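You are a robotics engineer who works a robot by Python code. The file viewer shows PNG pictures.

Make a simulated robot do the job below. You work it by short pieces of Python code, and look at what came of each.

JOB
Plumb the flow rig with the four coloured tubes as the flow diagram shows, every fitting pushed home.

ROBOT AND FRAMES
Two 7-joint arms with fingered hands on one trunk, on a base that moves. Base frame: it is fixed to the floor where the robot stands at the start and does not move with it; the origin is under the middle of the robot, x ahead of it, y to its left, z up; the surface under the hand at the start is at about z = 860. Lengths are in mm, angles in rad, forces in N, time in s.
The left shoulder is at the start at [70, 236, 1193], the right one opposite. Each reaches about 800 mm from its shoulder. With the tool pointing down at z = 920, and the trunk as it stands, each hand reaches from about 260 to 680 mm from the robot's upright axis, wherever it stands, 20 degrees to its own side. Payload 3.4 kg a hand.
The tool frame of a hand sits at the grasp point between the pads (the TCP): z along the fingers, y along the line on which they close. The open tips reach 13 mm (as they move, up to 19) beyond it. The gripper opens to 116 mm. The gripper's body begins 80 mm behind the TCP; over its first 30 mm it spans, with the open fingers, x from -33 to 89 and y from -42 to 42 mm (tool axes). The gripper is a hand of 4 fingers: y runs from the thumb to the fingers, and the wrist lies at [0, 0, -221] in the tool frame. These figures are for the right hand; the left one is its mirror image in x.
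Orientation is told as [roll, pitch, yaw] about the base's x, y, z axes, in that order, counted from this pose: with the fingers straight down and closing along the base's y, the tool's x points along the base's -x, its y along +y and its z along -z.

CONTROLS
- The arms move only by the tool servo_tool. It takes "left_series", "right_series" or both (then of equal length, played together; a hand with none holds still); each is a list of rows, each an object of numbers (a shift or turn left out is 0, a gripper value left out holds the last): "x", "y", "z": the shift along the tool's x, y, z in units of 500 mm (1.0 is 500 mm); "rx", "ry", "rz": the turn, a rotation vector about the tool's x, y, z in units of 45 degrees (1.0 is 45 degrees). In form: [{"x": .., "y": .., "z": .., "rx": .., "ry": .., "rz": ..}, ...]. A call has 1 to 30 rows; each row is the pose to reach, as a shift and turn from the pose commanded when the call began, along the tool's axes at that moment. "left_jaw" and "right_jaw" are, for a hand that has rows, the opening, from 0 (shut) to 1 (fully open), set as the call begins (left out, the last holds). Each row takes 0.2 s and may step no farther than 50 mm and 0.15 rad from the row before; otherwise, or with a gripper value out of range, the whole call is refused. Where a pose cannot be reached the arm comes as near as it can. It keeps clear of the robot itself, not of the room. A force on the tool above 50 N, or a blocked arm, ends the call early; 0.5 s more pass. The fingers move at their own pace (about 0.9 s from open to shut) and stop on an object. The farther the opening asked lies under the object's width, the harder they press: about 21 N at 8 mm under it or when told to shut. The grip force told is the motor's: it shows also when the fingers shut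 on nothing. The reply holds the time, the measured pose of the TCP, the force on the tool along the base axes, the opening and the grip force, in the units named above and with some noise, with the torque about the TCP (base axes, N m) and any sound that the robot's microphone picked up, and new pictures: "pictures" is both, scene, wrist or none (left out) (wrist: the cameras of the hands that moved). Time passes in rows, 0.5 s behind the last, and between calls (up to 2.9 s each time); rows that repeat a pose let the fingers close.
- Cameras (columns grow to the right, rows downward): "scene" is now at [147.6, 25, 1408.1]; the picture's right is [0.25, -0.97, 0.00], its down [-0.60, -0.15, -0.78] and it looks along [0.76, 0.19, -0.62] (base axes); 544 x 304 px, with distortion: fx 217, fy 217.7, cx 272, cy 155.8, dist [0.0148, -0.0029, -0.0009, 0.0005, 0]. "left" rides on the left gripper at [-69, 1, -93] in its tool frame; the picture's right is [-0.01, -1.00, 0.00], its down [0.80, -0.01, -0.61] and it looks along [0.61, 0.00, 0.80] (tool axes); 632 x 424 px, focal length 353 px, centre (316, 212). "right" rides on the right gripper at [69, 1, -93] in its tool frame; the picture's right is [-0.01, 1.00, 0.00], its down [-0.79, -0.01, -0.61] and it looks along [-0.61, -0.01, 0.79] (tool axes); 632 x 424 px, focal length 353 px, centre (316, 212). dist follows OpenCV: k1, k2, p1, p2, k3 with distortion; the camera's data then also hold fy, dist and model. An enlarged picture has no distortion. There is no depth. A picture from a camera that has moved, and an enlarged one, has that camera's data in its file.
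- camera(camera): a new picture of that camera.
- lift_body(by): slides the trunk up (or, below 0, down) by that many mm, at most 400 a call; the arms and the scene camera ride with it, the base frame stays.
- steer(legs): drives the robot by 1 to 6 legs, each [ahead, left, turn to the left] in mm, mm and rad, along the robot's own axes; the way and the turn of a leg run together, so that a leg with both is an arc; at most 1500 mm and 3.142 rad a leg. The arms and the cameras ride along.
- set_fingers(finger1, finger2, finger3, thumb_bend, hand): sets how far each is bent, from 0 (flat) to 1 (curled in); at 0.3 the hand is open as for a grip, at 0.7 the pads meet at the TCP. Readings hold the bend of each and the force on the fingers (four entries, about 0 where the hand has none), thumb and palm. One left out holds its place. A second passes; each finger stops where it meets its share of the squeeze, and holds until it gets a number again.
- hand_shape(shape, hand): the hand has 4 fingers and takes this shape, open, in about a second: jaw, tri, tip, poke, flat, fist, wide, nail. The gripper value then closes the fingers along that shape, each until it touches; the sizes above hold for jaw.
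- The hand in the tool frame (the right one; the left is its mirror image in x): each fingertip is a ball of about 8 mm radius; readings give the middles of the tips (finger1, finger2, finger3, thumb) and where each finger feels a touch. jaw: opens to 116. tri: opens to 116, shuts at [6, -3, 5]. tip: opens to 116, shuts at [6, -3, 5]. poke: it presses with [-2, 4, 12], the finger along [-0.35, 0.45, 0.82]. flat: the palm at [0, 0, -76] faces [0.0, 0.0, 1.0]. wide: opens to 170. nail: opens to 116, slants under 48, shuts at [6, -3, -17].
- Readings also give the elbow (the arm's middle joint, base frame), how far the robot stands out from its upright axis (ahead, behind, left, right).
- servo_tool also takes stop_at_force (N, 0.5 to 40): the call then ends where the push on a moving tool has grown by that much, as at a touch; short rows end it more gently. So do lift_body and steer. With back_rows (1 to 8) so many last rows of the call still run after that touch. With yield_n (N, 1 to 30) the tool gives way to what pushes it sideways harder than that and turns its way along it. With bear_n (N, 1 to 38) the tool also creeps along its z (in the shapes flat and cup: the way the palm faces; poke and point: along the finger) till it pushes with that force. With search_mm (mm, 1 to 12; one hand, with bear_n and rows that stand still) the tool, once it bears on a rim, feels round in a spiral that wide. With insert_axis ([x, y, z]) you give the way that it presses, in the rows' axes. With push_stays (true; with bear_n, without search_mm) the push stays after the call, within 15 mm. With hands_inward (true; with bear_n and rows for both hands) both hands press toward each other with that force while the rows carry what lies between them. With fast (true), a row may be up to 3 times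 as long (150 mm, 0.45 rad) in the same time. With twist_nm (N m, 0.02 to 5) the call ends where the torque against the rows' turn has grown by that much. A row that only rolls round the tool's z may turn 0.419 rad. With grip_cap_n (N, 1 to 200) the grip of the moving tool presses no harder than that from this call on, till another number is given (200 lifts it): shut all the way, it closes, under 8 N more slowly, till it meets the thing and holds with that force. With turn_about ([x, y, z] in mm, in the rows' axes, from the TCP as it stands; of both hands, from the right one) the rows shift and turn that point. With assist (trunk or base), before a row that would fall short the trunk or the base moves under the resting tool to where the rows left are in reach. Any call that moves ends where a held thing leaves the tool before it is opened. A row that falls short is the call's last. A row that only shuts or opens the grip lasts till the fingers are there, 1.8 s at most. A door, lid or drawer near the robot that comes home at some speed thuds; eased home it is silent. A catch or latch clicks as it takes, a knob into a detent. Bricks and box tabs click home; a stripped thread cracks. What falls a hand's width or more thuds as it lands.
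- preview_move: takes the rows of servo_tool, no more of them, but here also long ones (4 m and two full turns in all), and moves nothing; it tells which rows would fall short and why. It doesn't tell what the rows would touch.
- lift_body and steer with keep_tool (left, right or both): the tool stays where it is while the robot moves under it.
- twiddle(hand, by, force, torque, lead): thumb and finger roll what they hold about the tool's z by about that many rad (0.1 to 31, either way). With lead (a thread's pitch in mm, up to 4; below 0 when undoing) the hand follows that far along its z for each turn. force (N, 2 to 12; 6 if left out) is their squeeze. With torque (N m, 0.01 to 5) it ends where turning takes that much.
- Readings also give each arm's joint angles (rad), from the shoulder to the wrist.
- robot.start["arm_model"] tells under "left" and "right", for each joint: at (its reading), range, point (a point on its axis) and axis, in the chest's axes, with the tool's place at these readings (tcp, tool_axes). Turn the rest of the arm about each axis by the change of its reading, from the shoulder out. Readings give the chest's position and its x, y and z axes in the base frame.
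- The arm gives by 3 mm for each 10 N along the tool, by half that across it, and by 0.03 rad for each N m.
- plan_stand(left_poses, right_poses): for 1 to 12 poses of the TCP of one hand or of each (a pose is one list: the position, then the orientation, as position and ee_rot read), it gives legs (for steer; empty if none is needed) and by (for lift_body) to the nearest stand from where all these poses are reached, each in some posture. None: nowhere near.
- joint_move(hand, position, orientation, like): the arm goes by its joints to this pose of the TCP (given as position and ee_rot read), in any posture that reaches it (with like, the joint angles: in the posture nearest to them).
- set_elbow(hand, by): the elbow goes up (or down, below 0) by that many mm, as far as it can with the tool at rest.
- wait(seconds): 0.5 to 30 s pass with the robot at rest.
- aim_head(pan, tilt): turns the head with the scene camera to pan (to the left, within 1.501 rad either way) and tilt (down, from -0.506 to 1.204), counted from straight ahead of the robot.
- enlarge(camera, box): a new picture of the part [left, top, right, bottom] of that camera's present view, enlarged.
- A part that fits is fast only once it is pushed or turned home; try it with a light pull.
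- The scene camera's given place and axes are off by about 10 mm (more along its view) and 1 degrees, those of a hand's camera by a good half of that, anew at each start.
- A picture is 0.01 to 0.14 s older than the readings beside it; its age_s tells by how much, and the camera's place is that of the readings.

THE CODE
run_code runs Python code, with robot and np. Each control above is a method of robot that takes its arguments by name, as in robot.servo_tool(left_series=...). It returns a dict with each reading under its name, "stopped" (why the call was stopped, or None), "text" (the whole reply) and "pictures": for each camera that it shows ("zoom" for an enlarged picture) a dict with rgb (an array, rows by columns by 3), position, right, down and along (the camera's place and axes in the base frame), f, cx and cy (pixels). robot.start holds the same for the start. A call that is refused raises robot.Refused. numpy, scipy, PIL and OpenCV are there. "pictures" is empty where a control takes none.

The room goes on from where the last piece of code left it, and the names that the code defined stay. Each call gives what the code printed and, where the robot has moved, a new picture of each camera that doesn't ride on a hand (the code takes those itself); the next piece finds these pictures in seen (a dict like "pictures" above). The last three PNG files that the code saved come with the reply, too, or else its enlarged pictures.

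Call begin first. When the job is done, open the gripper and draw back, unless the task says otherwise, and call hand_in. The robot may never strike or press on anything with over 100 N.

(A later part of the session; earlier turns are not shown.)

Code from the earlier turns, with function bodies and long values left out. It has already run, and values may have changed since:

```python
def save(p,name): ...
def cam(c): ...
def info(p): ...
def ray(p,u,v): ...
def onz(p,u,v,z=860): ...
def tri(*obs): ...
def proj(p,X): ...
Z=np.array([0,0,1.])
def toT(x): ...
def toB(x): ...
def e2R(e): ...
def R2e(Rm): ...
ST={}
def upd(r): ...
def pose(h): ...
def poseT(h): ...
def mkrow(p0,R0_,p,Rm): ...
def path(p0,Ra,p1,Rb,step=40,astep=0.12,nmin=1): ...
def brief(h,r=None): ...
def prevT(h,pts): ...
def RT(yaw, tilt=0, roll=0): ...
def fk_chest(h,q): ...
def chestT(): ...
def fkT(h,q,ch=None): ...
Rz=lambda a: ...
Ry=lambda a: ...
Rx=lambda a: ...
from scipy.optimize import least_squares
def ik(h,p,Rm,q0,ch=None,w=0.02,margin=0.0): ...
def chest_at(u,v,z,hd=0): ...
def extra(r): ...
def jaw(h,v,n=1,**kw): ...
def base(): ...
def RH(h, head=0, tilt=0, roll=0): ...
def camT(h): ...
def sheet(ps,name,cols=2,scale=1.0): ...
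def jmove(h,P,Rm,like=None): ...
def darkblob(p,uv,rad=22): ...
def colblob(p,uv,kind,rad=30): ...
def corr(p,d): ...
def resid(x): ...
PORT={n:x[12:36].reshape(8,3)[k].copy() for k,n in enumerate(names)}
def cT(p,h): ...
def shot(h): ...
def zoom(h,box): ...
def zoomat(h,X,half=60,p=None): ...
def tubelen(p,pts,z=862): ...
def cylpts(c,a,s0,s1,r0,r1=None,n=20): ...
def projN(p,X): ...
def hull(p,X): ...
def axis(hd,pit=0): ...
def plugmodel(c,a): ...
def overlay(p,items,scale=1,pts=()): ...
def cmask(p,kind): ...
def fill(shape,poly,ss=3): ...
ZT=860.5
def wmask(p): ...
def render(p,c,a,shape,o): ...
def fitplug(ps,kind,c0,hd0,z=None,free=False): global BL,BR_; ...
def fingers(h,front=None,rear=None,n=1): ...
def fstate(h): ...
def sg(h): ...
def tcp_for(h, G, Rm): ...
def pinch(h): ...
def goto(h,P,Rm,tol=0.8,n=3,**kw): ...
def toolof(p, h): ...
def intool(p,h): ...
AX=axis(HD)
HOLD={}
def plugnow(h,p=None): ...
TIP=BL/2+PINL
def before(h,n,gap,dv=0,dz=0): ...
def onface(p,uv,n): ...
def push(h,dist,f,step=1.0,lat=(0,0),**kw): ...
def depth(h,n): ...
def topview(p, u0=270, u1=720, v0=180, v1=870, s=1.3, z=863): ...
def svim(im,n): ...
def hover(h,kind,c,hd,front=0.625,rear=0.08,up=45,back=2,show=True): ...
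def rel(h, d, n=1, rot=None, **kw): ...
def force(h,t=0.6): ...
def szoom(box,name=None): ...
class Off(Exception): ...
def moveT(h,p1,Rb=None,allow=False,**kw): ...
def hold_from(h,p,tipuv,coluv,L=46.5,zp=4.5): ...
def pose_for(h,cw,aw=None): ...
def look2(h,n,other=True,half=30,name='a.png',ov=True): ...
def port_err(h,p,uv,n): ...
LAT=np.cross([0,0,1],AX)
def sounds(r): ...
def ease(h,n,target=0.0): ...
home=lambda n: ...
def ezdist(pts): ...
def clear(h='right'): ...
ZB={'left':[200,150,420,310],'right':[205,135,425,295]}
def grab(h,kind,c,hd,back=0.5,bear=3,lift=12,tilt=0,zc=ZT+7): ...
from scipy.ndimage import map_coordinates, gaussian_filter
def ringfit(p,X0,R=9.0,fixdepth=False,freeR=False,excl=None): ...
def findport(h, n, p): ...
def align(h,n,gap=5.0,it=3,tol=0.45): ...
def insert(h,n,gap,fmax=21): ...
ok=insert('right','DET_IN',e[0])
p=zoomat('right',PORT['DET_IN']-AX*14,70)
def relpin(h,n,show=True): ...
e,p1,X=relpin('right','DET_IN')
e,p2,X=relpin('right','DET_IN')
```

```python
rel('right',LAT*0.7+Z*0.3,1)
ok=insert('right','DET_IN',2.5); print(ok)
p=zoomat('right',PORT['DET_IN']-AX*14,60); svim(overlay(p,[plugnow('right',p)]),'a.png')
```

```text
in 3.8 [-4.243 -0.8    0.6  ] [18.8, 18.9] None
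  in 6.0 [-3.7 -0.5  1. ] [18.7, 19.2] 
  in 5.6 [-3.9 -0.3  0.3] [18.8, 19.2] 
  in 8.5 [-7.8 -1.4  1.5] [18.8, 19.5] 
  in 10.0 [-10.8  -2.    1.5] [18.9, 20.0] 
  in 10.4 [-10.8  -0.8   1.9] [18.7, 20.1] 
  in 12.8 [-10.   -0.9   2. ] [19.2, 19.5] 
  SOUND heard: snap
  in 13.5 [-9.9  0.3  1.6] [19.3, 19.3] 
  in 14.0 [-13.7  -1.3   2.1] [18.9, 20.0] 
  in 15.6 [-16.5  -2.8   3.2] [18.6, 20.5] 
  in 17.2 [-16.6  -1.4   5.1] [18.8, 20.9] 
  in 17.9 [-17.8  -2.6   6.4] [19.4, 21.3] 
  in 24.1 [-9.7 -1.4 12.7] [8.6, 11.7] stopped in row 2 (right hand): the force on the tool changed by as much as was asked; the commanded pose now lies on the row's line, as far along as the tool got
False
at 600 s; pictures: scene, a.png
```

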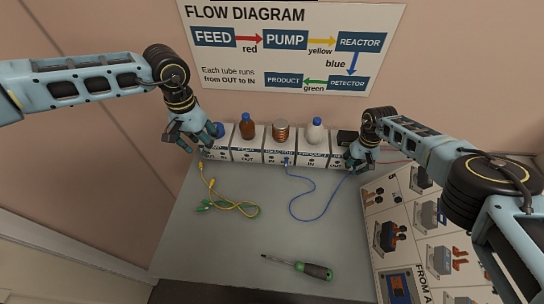

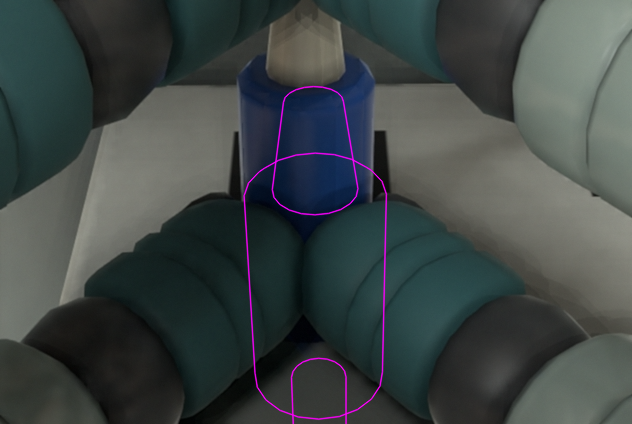

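```python
r=rel('right',-AX*6+Z*8,4); brief('right',r)
r=rel('right',-AX*8+Z*25,5); brief('right',r)
jaw('right',0.5,n=3)
moveT('right',[610,330,1000],RH('right',0.0))
moveT('right',[610,350,960],RH('right',-0.75,0.2),hold=1,allow=True); print(ST['right_joint angles'])
Cz=zoomat('right',PORT['DET_IN']-AX*14,40)
sheet([Cz,overlay(Cz,[home('DET_IN')],pts=[PORT['DET_OUT']])],'a.png')
```

```text
right pT [666.  232.2 920.7] eT [-0.005  0.02   0.024] F [ 0.4 -0.4  0.7] w 2.2 g 0.0 stop None
right pT [659.1 232.9 946.7] eT [-0.005  0.022  0.024] F [0.5 0.2 0.4] w 0.0 g 14.9 stop None
right pT [659.  233.2 946.4] eT [-0.005  0.022  0.024] F [ 0.3 -0.6  0.5] w 57.4 g 0.1 stop None
right pT [608.8 329.3 999.3] eT [-0.005  0.001  0.001] F [-0.3  0.1 -0.5] w 57.4 g 0.0 stop None
right pT [610.7 351.1 958.5] eT [ 0.01  -0.199 -0.758] F [-0.   0.3 -0.1] w 57.7 g 0.0 stop None
[0.719, 0.229, -0.819, 1.375, -2.69, 1.717, 3.023]
at 608 s; pictures: scene, a.png
```

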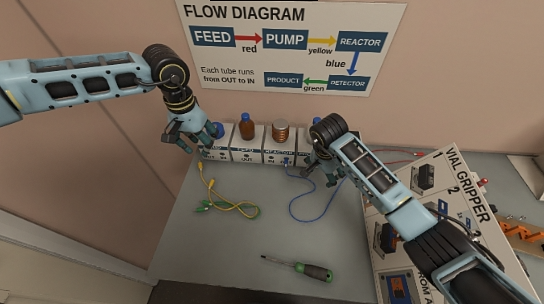

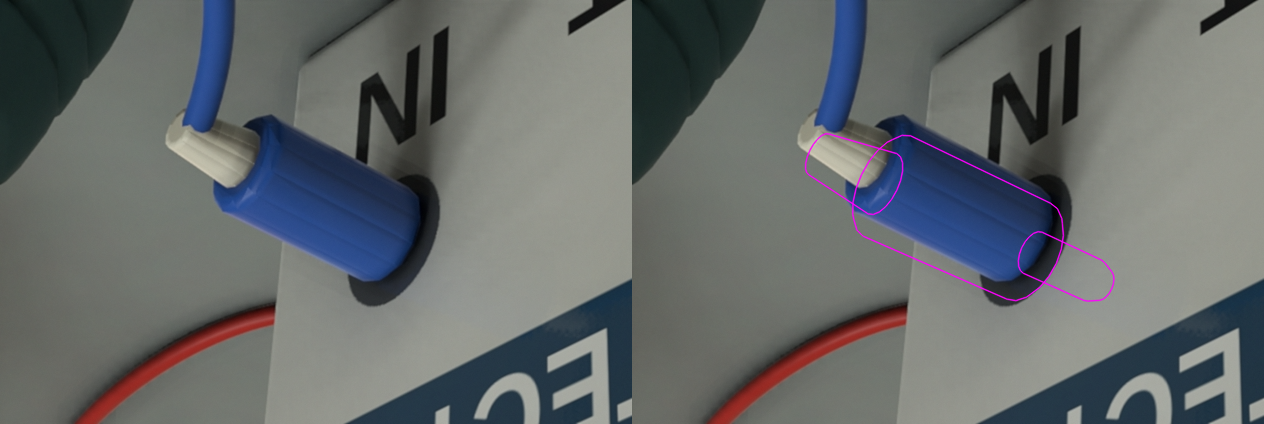

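```python
def upd(r):
    if 'left_position' in r: ST.update({k:v for k,v in r.items() if k!='pictures'})
    for l in r.get('text','').split('\n'):
        if l.startswith('heard'): print('  **',l); HEARD.append(l)
    return r
HEARD=[]
def sounds(r): pass
print(clear(),toT(ST['right_elbow']))
moveT('right',[560,350,1060],RH('right',0.3)); print(clear(),toT(ST['right_elbow']),ST['right_joint angles'])
upd(robot.set_elbow(hand='right',by=120)); print(clear(),toT(ST['right_elbow']),ST['right_joint angles'])
moveT('right',[500,280,1200],RH('right',0.4))
upd(robot.hand_shape(shape='wide',hand='left'))
moveT('left',[540,700,1010],RH('left',-0.05,-0.45),hold=2)
B=shot('left'); svim(topview(B,400,700,500,860,2.6,z=866),'b.png')
Bz=zoomat('left',[490,600,866],60,B); svim(Bz['rgb'][::-1,::-1],'a.png')
```

```text
125 [ 336.543  190.813 1146.4  ]
right pT [ 560.7  350.7 1062.1] eT [-0.002  0.     0.299] F [ 0.1 -0.1  0. ] w 57.7 g 0.0 stop None
118 [ 365.805  122.836 1221.8  ] [1.033, 0.51, -1.051, 1.649, -2.033, 1.817, 2.229]
228 [ 385.185  107.397 1347.7  ] [1.611, 0.583, -1.798, 1.646, -1.555, 1.365, 2.33]
right pT [ 498.3  280.3 1198.8] eT [-0.001  0.003  0.404] F [0.2 0.5 0. ] w 57.7 g 0.1 stop None
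left pT [ 540.8  699.6 1011.4] eT [ 0.002 -0.453  3.091] F [0.4 0.5 0.2] w 169.9 g 0.0 stop None
at 616 s; pictures: scene, b.png, a.png
```

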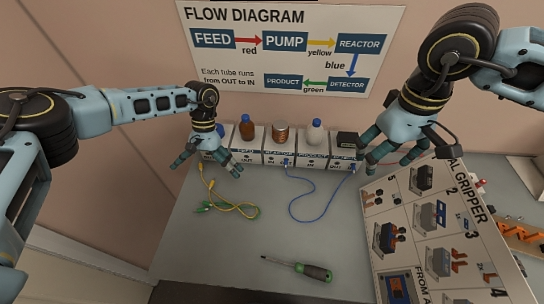

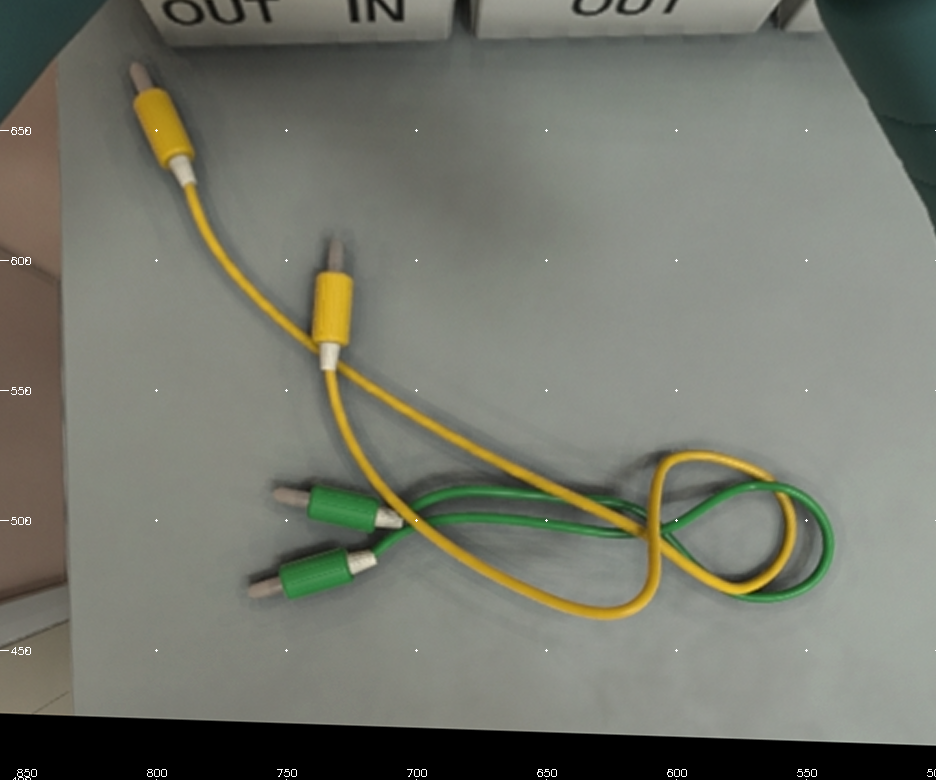

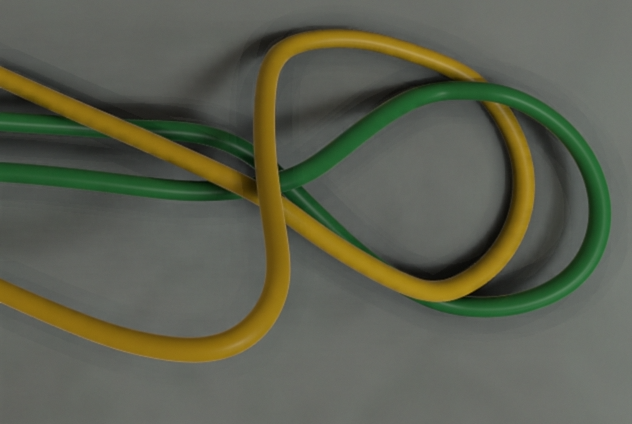

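```python
c,hd,sc=fitplug([B],'yellow',[580,731],0.0); print(c,hd,sc)
upd(robot.hand_shape(shape='jaw',hand='left')); jaw('left',0.17,n=4)
c,hd=hover('left','yellow',c,hd,front=None,up=25)
```

```text
[580.282 732.146 867.5  ] -0.08456725480036172 0.973
left pT [ 541.   699.5 1011.4] eT [ 0.002 -0.453  3.091] F [ 0.7 -0.4  0.3] w 19.4 g 0.2 stop None
left pT [561.6 734.3 895.1] eT [0.    0.001 3.057] F [0.8 0.1 0.3] w 19.5 g 0.0 stop None
plug [578.804 730.681 867.5  ] -0.072 0.955 [1.436, 0.745, -2.112, 1.426, -1.588, 0.93, 2.199]
at 621 s; pictures: scene, a.png
```

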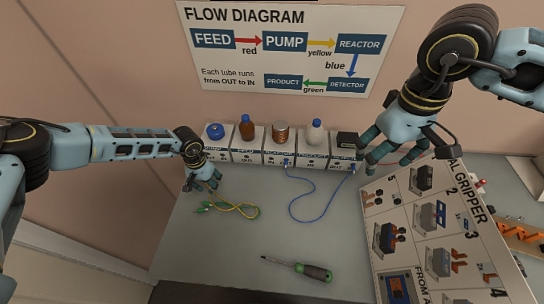

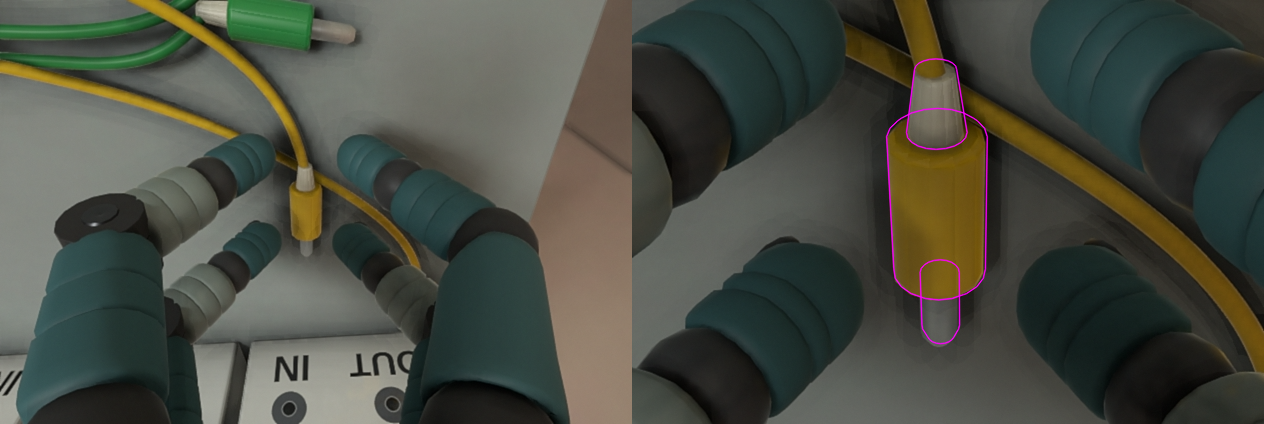

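```python
G3=grab('left','yellow',c,hd,back=0,lift=20)
sheet(list(G3)+[shot('left')],'a.png')
```

```text
left pT [559.7 731.3 882.7] eT [-0.001 -0.004  3.073] F [ 0.1 -0.7  0.3] w 19.5 g 0.0 stop None
left pT [559.3 731.2 876.2] eT [-0.001 -0.002  3.073] F [-0.4  0.2  0.8] w 20.2 g 0.2 stop stopped in row 5 (left hand): the force on the tool changed by as much as was asked; the commanded pose now lies on the row's line, as far along as the tool got
left pT [559.4 731.1 876.1] eT [-0.001  0.001  3.073] F [-0.5 -0.1  3.4] w 0.1 g 5.2 stop None
[[-18.9, 7.1, 5.8], [18.5, 9.3, 5.5], [19.4, -13.9, 4.8], [-19.3, -4.8, 4.9]] [0.0, 5.2, 6.0, 0.0, 0.1, 0.0]
left pT [559.9 731.6 894.6] eT [-0.001 -0.001  3.073] F [-0.4  0.5  0.1] w 0.1 g 4.6 stop None
[[-18.9, 7.1, 5.8], [18.5, 9.3, 5.5], [19.4, -13.9, 4.8], [-19.3, -4.8, 4.9]] [0.1, 4.6, 4.4, 0.0, 0.1, 0.1]
at 629 s; pictures: scene, a.png
```

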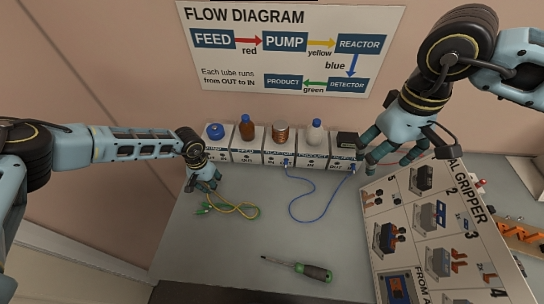

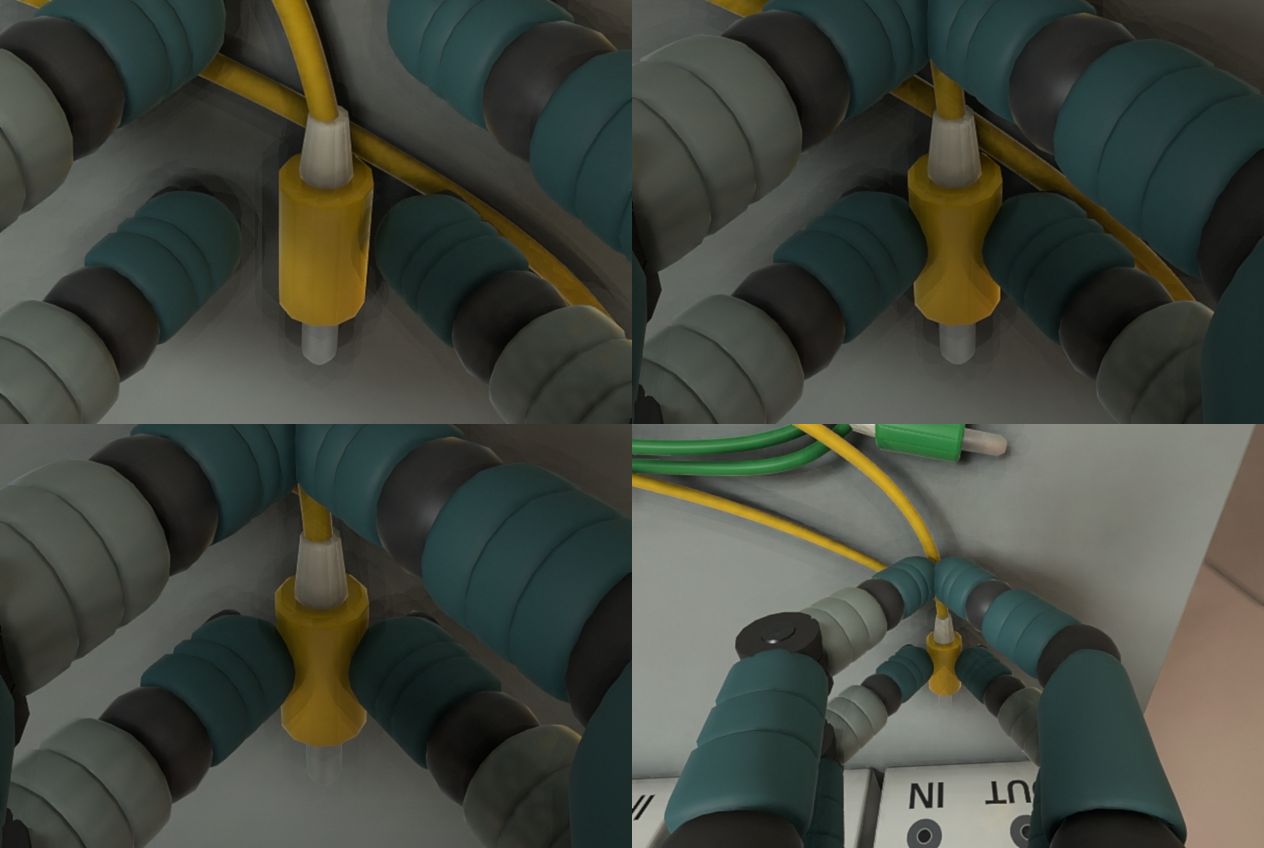

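```python
def setdown(h,G,hd,open_=0.2):
    Rm=RH(h,hd); G=np.array([G[0],G[1],871.0])
    moveT(h,tcp_for(h,G+[0,0,10],Rm),Rm,step=12,quiet=True)
    r=rel(h,[0,0,-11],6,stop_at_force=2.5); brief(h,r)
    jaw(h,open_,n=3)
    rel(h,[0,0,25],3)
moveT('left',[585,690,900],RH('left',0.0),step=10)
setdown('left',[605,680],0.0)
c,hd=hover('left','yellow',[605,680],0.0,front=None,up=25)
```

```text
left pT [585.1 688.1 900.9] eT [-0.003  0.005 -3.137] F [-0.7 -0.2  0.3] w 0.1 g 5.3 stop None
left pT [586.3 680.3 877.1] eT [0.007 0.    3.138] F [0.3 0.5 0.9] w 0.1 g 5.0 stop stopped in row 6 (left hand): the force on the tool changed by as much as was asked; the commanded pose now lies on the row's line, as far along as the tool got
left pT [586.3 680.1 877. ] eT [0.007 0.    3.138] F [-0.3  0.3  0.4] w 22.9 g 0.0 stop None
left pT [584.  678.6 899. ] eT [-0.003 -0.001  3.139] F [ 0.7 -0.   0.1] w 22.7 g 0.1 stop None
plug [605.96 683.72 867.5 ] 0.01 0.959 [1.403, 0.579, -2.051, 1.314, -1.573, 0.984, 2.337]
at 637 s; pictures: scene, a.png
```

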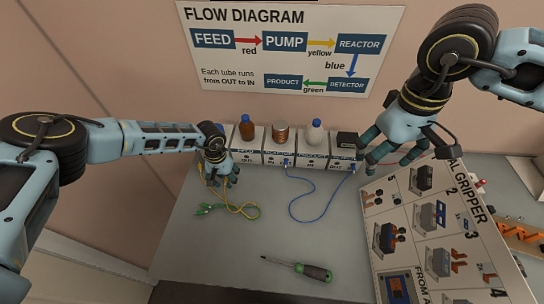

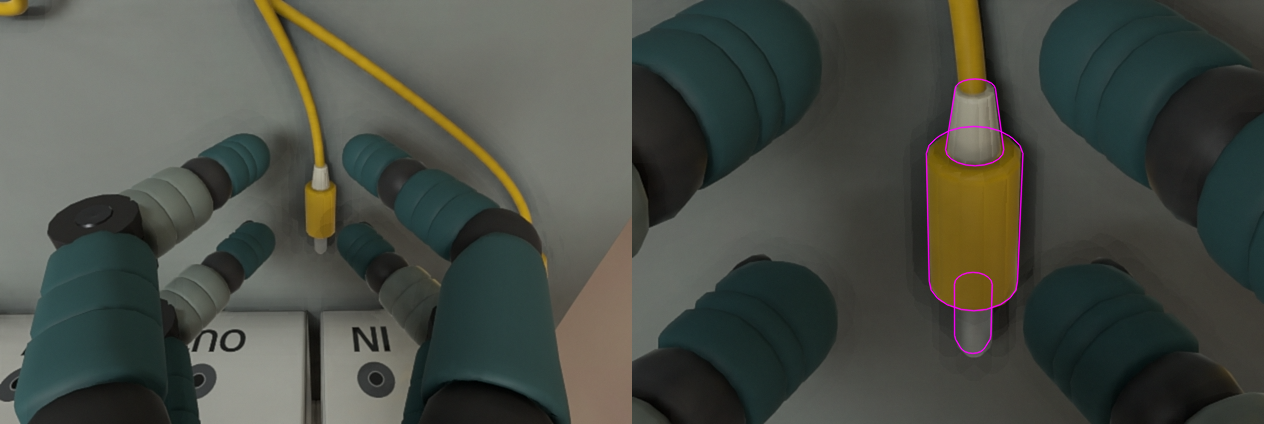

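```python
G3=grab('left','yellow',c,hd,back=0.3,bear=4,lift=15)
sheet(list(G3)[1:],'a.png')
```

```text
left pT [586.1 684.8 883.6] eT [-0.003  0.004 -3.129] F [-0.6  0.7 -0.1] w 22.7 g 0.1 stop None
left pT [585.3 686.  873.8] eT [-0.003  0.004 -3.129] F [0.1 0.  1.9] w 22.8 g 0.0 stop None
left pT [586.4 685.2 874.4] eT [-0.003  0.006 -3.129] F [-0.4  1.1  4.3] w 0.0 g 5.6 stop None
[[-19.0, 7.6, 5.9], [18.3, 11.7, 4.2], [19.7, -11.6, 4.3], [-19.2, -5.0, 5.5]] [0.0, 4.6, 5.2, 0.1, 0.0, 0.0]
left pT [587.1 685.2 888.6] eT [-0.003  0.004 -3.129] F [ 0.1  0.4 -0.3] w 0.0 g 5.4 stop None
[[-19.0, 7.6, 5.9], [18.3, 11.7, 4.2], [19.7, -11.6, 4.3], [-19.2, -5.0, 5.5]] [0.0, 3.2, 3.3, 0.0, 0.1, 0.0]
at 646 s; pictures: scene, a.png
```

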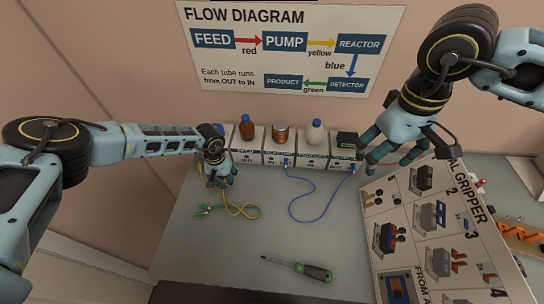

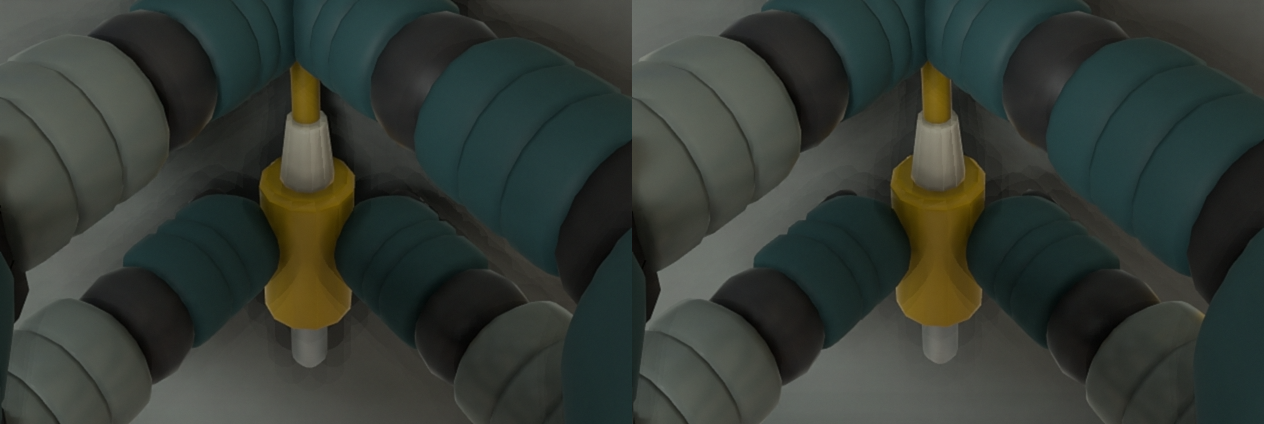

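```python
r=rel('left',[0,0,-15],8,stop_at_force=2.5); jaw('left',0.2,n=3); rel('left',[0,0,20],3)
A=shot('left'); Az=zoomat('left',c,70,A); c,hd,sc=fitplug([Az],'yellow',c,hd); print(c,hd,sc)
G3=grab('left','yellow',c,hd,back=2,bear=4,lift=15,tilt=-0.09)
sheet(list(G3)[1:],'a.png')
```

```text
left pT [587.3 684.5 876.1] eT [-0.003  0.004 -3.129] F [-0.2 -0.3  0. ] w 22.8 g 0.0 stop None
[607.639 684.921 867.5  ] 0.019022814370456307 0.973
left pT [586.8 683.5 883.9] eT [-0.004 -0.094 -3.127] F [-0.4  0.2  0.9] w 22.9 g 0.1 stop None
left pT [587.3 682.2 876.8] eT [-0.005 -0.092 -3.128] F [ 0.9 -0.6  0.2] w 22.9 g 0.0 stop stopped in row 5 (left hand): the force on the tool changed by as much as was asked; the commanded pose now lies on the row's line, as far along as the tool got
left pT [586.9 682.4 876.3] eT [-0.005 -0.089 -3.128] F [-0.7  0.1  4.6] w 3.1 g 20.9 stop None
[[-19.0, 5.5, 4.4], [19.7, 10.3, 4.1], [18.9, -10.9, 3.7], [-19.6, -3.4, 3.5]] [0.0, 20.3, 20.0, 0.0, 0.0, 0.1]
left pT [587.1 684.3 888.8] eT [-0.006 -0.093 -3.126] F [-0.2  0.5 -0.8] w 3.1 g 20.7 stop None
[[-19.0, 5.5, 4.4], [19.7, 10.3, 4.1], [18.9, -10.9, 3.7], [-19.6, -3.4, 3.5]] [0.0, 18.7, 18.6, 0.0, 0.0, 0.0]
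at 659 s; pictures: scene, a.png
```

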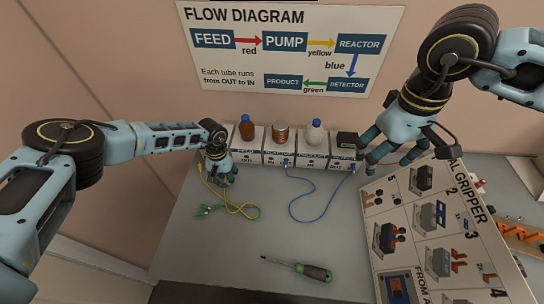

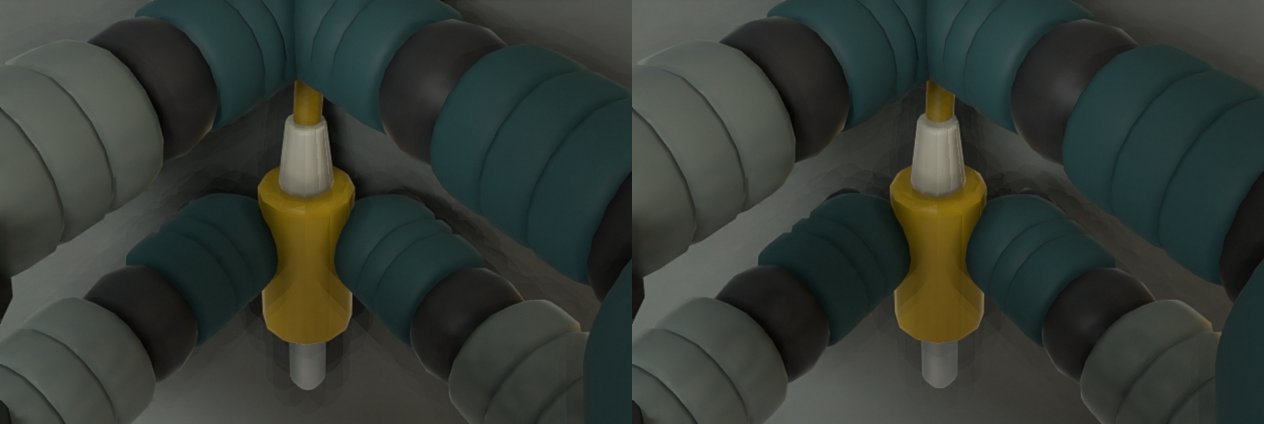

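```python
A2=G3[2]
for zp in (4,5,6): print(zp,hold_from('left',A2,(307,372),(306,121),zp=zp))
HOLD['left']=hold_from('left',A2,(307,372),(306,121),zp=5)
Rm=poseT('left')[1]
moveT('left',[560,630,1040],Rm,step=12,stop_at_force=4)
moveT('left',[570,540,1110],Rm,step=12,stop_at_force=4)
z1=szoom([170,130,330,240])
moveT('left',[615,560,1030],Rm,step=12,stop_at_force=4)
moveT('left',[610,545,940],Rm,step=12,stop_at_force=4)
z2=szoom([170,130,330,240]); print(ST['left_finger forces'],ST['left_joint angles'])
sheet([z1,z2],'b.png')
```

```text
4 (array([19.489,  1.188,  3.959]), array([ 0.996, -0.001, -0.084]))
5 (array([20.281,  1.209,  4.878]), array([ 0.995, -0.002, -0.095]))
6 (array([21.057,  1.229,  5.78 ]), array([ 0.994, -0.002, -0.106]))
left pT [ 560.2  631.3 1040.9] eT [-0.006 -0.093 -3.126] F [ 0.  -0.1  0.1] w 3.1 g 20.7 stop None
left pT [ 569.3  539.  1109.8] eT [-0.008 -0.092 -3.126] F [ 0.4 -0.1  0.4] w 3.1 g 20.9 stop None
left pT [ 614.9  559.1 1029.6] eT [ 0.005 -0.094 -3.125] F [ 0.2  0.3 -0.6] w 3.1 g 21.1 stop None
left pT [610.3 544.7 940.4] eT [-0.009 -0.091 -3.125] F [-0.4 -0.6 -0.1] w 2.9 g 21.1 stop None
[0.0, 18.3, 18.5, 0.0, 0.0, 0.0] [1.37, 0.155, -1.909, 0.915, -1.447, 1.225, 2.344]
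at 680 s; pictures: scene, b.png
```

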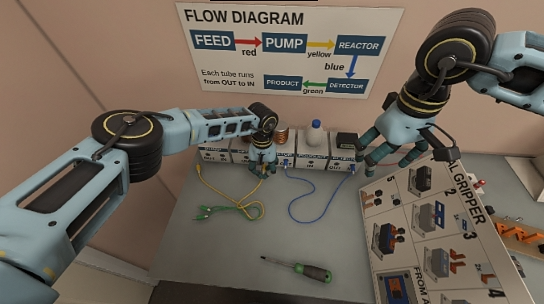

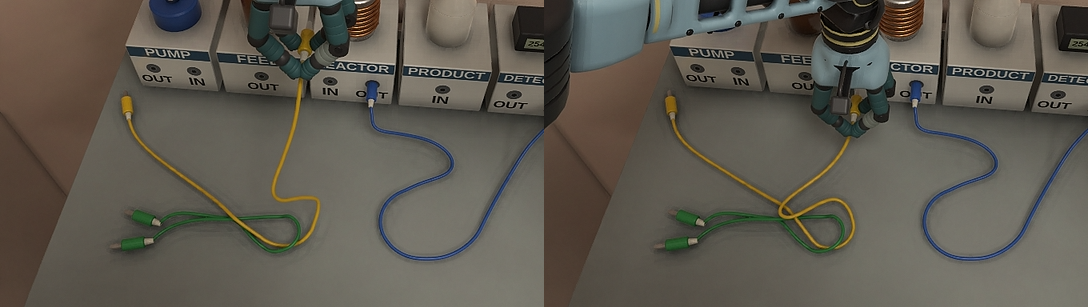

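```python
goto('left',*before('left','REA_IN',20),step=10,stop_at_force=4)
goto('left',*before('left','REA_IN',7),step=5,stop_at_force=4)
e,p=align('left','REA_IN',it=2)
p=zoom('left',ZB['left']); sheet([p,overlay(p,[plugnow('left',p)])],'a.png')
```

```text
left pT [624.9 528.6 913.3] eT [ 0.    -0.097 -3.117] F [-0.3  0.2 -0.7] w 2.9 g 20.9 stop None
left pT [635.6 529.5 912.5] eT [ 0.004 -0.099 -3.118] F [0.1 0.2 0.1] w 2.9 g 21.4 stop None
  port from pin [ 9.66 -0.38 -0.37] 53 53 vs map [ 0.2 -0.7 -0. ]
at 687 s; pictures: scene, a.png
```

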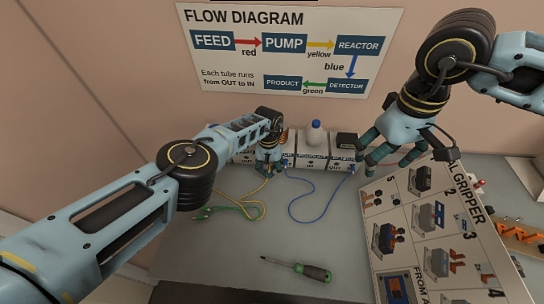

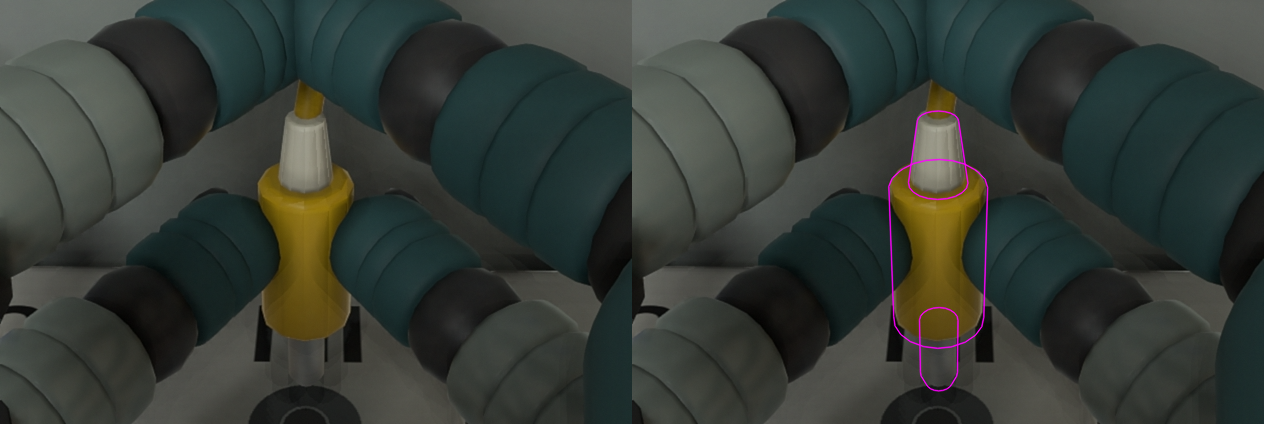

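```python
def enter(h,n,dzb=0.0,dep=7.5):
    for i in range(3):
        p=zoomat(h,PORT[n]-AX*19,70); X,k,m=findport(h,n,p); cN,aN=plugnow(h,p); d=X-(cN+aN*TIP)
        e=np.array([d@AX,d@LAT,d[2]+dzb]); print('  port from pin',np.round(e,2),k,m)
        if k<30: return False
        if abs(e[1])<0.55 and abs(e[2])<0.55 and e[0]<6: break
        rel(h,AX*(e[0]-4)+LAT*e[1]*0.8+Z*e[2]*0.8,3,stop_at_force=4); rel(h,[0,0,0],1)
    else:
        p=zoomat(h,PORT[n]-AX*19,70); X,k,m=findport(h,n,p); cN,aN=plugnow(h,p); d=X-(cN+aN*TIP)
        e=np.array([d@AX,d@LAT,d[2]+dzb]); print('  port from pin',np.round(e,2),k,m)
    p0=poseT(h)[0]
    r=rel(h,AX*(e[0]+dep+1.5)+LAT*e[1]*0.5+Z*e[2]*0.5,int(e[0]+dep+2),stop_at_force=7); F=force(h); tr=(poseT(h)[0]-p0)@AX-e[0]
    print('  in %.1f'%tr,F,ST[h+'_finger forces'][1:3],r['stopped'])
    q=zoomat(h,PORT[n]-AX*16,70); sheet([overlay(p,[(cN,aN)],pts=[X]),overlay(q,[plugnow(h,q)])],'a.png')
    return tr>4
print(enter('left','REA_IN',dzb=0.6))
```

```text
port from pin [ 9.67 -0.38  0.23] 53 53
  port from pin [ 9.5  -0.61  0.06] 53 53
  port from pin [ 8.57 -1.74 -0.38] 53 53
  port from pin [ 7.68 -1.71 -0.93] 53 53
  in -8.1 [ 0.68   0.194 -0.9  ] [17.8, 18.1] None
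False
at 693 s; pictures: scene, a.png
```

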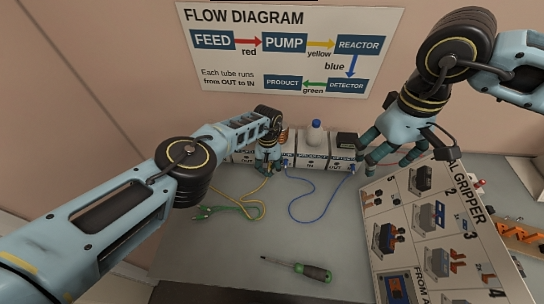

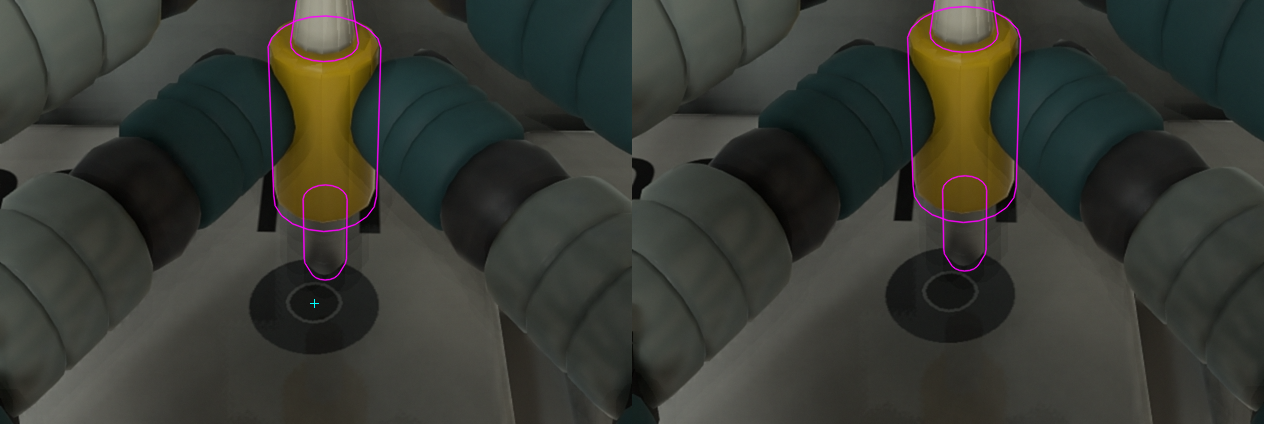

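```python
print(ST['left_joint angles'])
rel('left',-AX*25,5); brief('left')
moveT('right',[480,300,1270],RH('right',0.4))
upd(robot.lift_body(by=-70,keep_tool='left')); base(); brief('left')
r=upd(robot.steer(legs=[[15,-30,0]],keep_tool='left')); base(); brief('left',r); print(clear())
goto('left',*before('left','REA_IN',7),step=5,stop_at_force=4); print(ST['left_joint angles'],ST['left_finger forces'])
p=zoom('left',ZB['left']); sheet([p,overlay(p,[plugnow('left',p)])],'a.png')
```

```text
[1.241, -0.162, -1.962, 0.283, -1.288, 1.246, 2.035]
left pT [610.7 532.2 915.8] eT [ 0.006 -0.097 -3.118] F [-0.6  0.5 -0.2] w 2.9 g 20.7 stop None
right pT [ 479.   301.6 1271.7] eT [-0.002  0.004  0.402] F [-0.6  0.1 -0.1] w 57.7 g 0.0 stop None
base [ 72.4 466.2] 0.0 chest z 1279.4
left pT [610.6 532.7 915.7] eT [ 0.008 -0.096 -3.119] F [-0.3  0.4  0.3] w 1.9 g 21.2 stop None
base [ 83.3 436.7] 0.001 chest z 1279.7
left pT [610.8 534.3 915. ] eT [ 0.008 -0.096 -3.119] F [ 0.3  0.6 -0.2] w 1.9 g 20.9 stop None
200
left pT [636.9 529.8 912. ] eT [ 0.003 -0.088 -3.118] F [-0.5  0.1 -0.2] w 1.9 g 21.3 stop None
[1.447, 0.222, -1.89, 0.981, -1.412, 1.272, 2.334] [0.0, 0.1, 0.0, 0.1, 0.0, 0.0]
at 703 s; pictures: scene, a.png
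```

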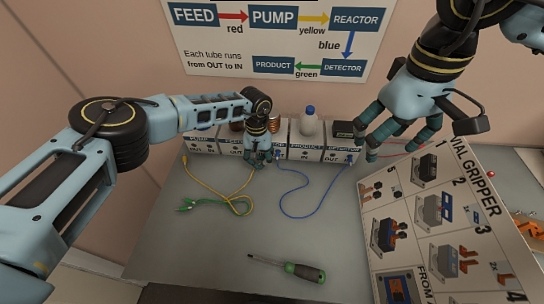

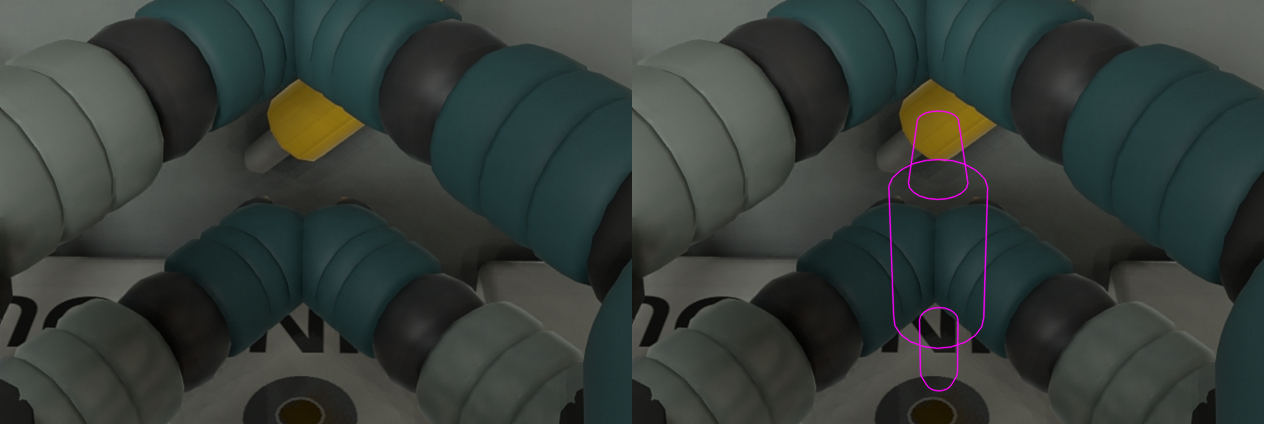

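```python
moveT('left',[590,560,980],RH('left',-0.2),jaw=0.9)
moveT('left',[570,600,1000],RH('left',-0.1,-0.3),hold=1)
B=shot('left'); svim(topview(B,420,710,440,840,2.2,z=866),'b.png')
```

```text
left pT [592.1 560.1 980. ] eT [ 0.    -0.002  2.938] F [0.2 0.4 0.3] w 105.4 g 0.0 stop None
left pT [568.2 602.1 998.8] eT [ 0.003 -0.298  3.037] F [-0.4  0.6 -0.1] w 105.4 g 0.0 stop None
at 706 s; pictures: scene, b.png
```

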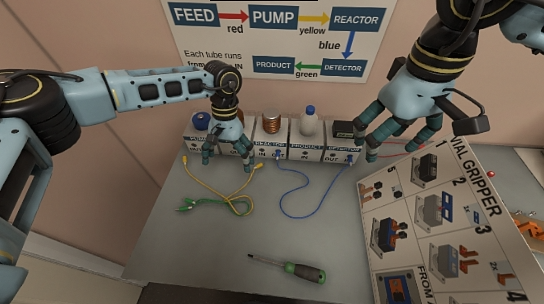

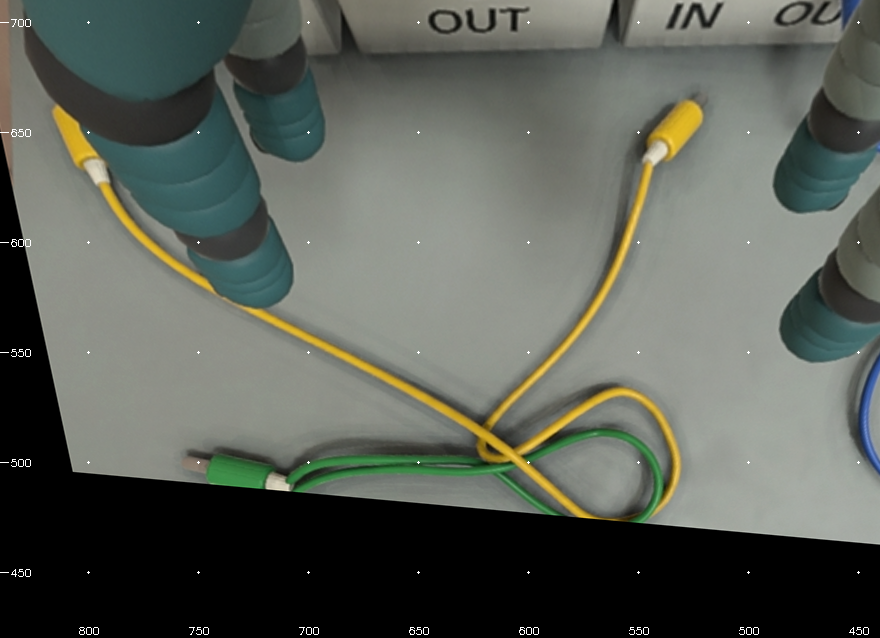

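```python
def fitplug3(p,tipuv,coluv,L=46.5):
    # plug resting on the table: axis from two picture points, lowest point touches the table
    o,d1=ray(p,*tipuv); _,d2=ray(p,*coluv)
    def low(t,k):
        a=(t-k)/np.linalg.norm(t-k); c=t-a*(TIP-3); M=plugmodel(c,a); return min(X[:,2].min() for X in M.values())
    def f(s): t=o+d1*s[0];k=o+d2*s[1]; return [np.linalg.norm(t-k)-L,low(t,k)-ZT]
    s0=[(ZT+7-o[2])/d1[2],(ZT+7-o[2])/d2[2]]
    s=least_squares(f,s0).x; t=o+d1*s[0];k=o+d2*s[1]; a=(t-k)/np.linalg.norm(t-k)
    return t-a*(TIP-3),a
jaw('left',0.2,n=4)
Rm=RH('left',-0.4,0)
moveT('left',tcp_for('left',[645,535,900],Rm),Rm,step=15,stop_at_force=4,hold=1)
A=shot('left'); Az=zoomat('left',[648,534,869],60,A); sheet([A,Az],'a.png')
```

```text
left pT [ 568.2  600.1 1000.1] eT [ 0.003 -0.298  3.037] F [ 0.3 -0.3  0. ] w 23.0 g 0.0 stop None
left pT [628.8 543.  903.7] eT [-0.002 -0.001  2.745] F [ 0.7  0.1 -0.3] w 23.0 g 0.0 stop None
at 713 s; pictures: scene, a.png
```

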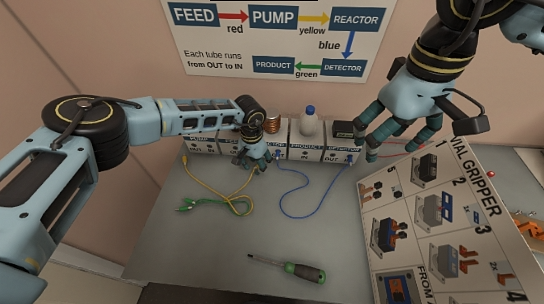

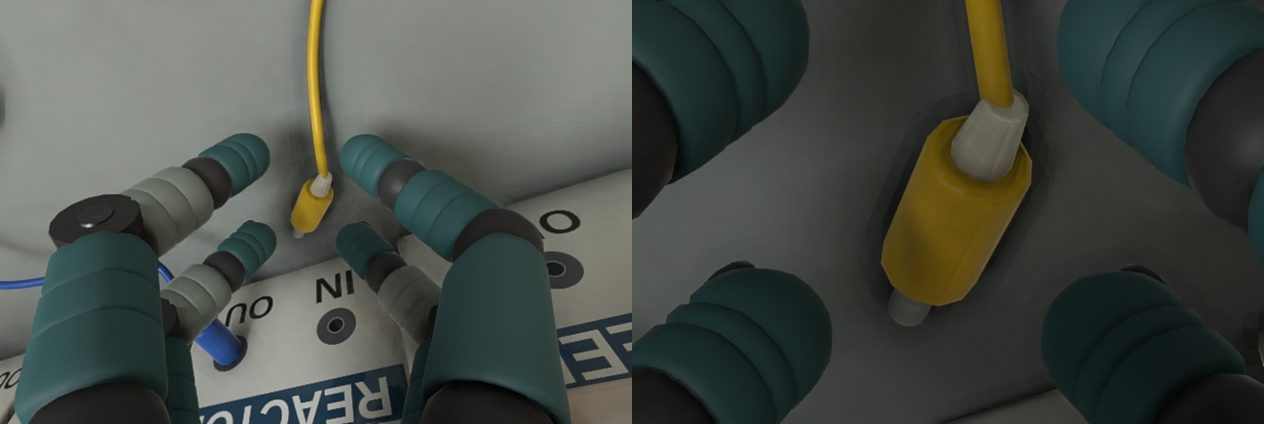

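```python
c3,a3=fitplug3(Az,(910-632,307),(1005-632,107)); print(c3,a3,np.arctan2(a3[1],a3[0]))
svim(overlay(Az,[(c3,a3)]),'b.png')
G=c3-1.0*a3
G3=grab('left','yellow',G,-0.42,back=0,bear=5,lift=15,tilt=-0.04)
sheet(list(G3)[1:],'a.png')
```

```text
[647.282 534.975 870.839] [ 0.745 -0.593 -0.305] -0.6726610571087499
left pT [629.7 542.8 885. ] eT [-0.001 -0.042  2.726] F [-0.1 -0.7  0.9] w 23.0 g 0.1 stop None
left pT [630.4 543.  875. ] eT [ 0.    -0.039  2.725] F [ 0.1  0.3 -0.3] w 23.0 g 0.1 stop stopped in row 5 (left hand): the force on the tool changed by as much as was asked; the commanded pose now lies on the row's line, as far along as the tool got
left pT [630.7 541.6 876. ] eT [ 0.001 -0.037  2.723] F [-0.5 -1.2  5.1] w 0.1 g 21.0 stop None
[[-18.9, 7.6, 6.7], [19.3, 11.2, 3.9], [18.6, -11.9, 4.3], [-18.7, -6.8, 5.7]] [0.0, 23.3, 20.8, 0.1, 1.0, 0.1]
left pT [630.8 541.4 888.4] eT [ 0.002 -0.038  2.724] F [-0.1 -0.6 -0.3] w 0.1 g 21.0 stop None
[[-18.9, 7.6, 6.7], [18.0, 10.8, 5.1], [18.6, -11.9, 4.3], [-18.7, -6.8, 5.7]] [0.0, 20.2, 20.3, 0.0, 0.0, 0.0]
at 722 s; pictures: scene, b.png, a.png
```

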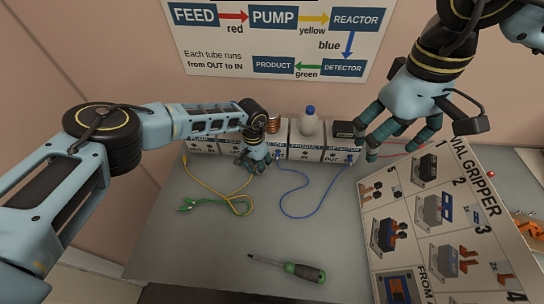

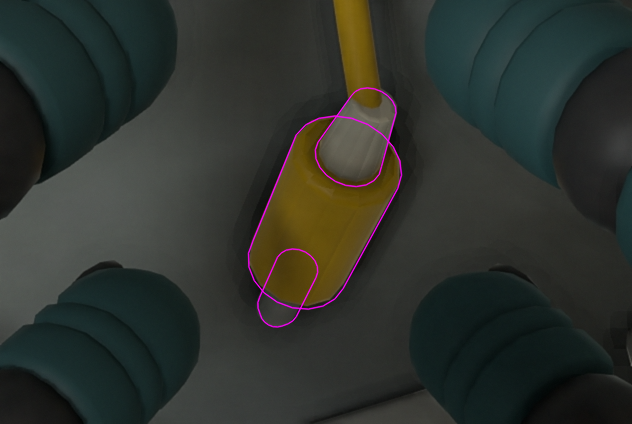

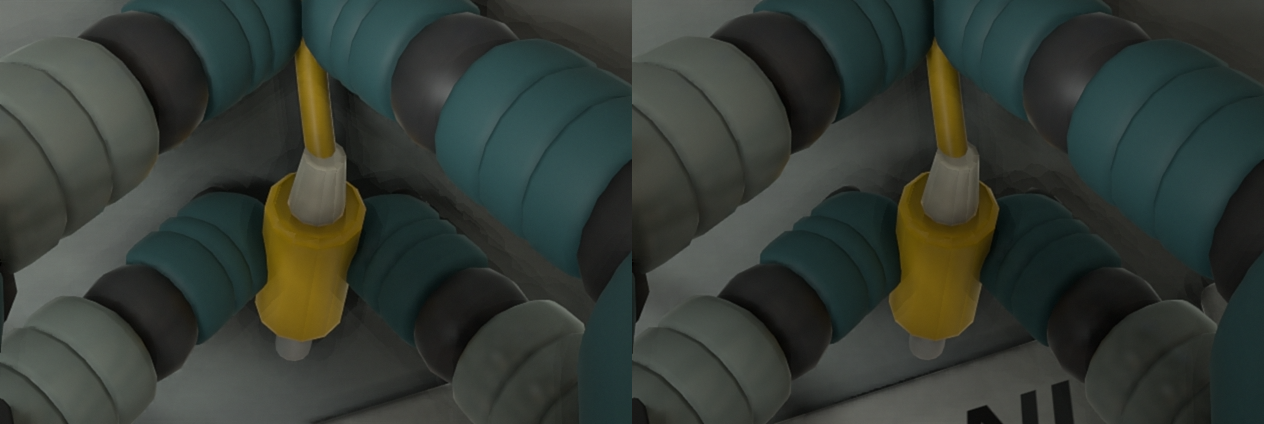

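```python
HOLD['left']=hold_from('left',G3[2],(295,343),(329,156),zp=4.8); print(HOLD['left'])
P,Rm=before('left','REA_IN',22)
moveT('left',P,Rm,step=20)
r=moveT('left',*before('left','REA_IN',8),step=8,hold=1); print(ST['left_joint angles'],ST['left_finger forces'])
Zp=zoom('left',ZB['left']); sheet([Zp,overlay(Zp,[plugnow('left',Zp)])],'a.png')
```

```text
(array([21.416,  0.656,  5.237]), array([0.978, 0.112, 0.177]))
left pT [618.2 526.3 906.2] eT [ 0.011  0.175 -3.009] F [-0.4 -0.5 -0.8] w 0.1 g 20.9 stop None
left pT [634.7 527.5 908.4] eT [ 0.01   0.176 -2.997] F [-0.4 -1.   1.3] w 0.1 g 21.5 stop None
[1.494, 0.351, -1.955, 1.354, -1.735, 1.079, 2.806] [0.0, 20.2, 20.4, 0.0, 0.1, 0.1]
at 724 s; pictures: scene, a.png
```

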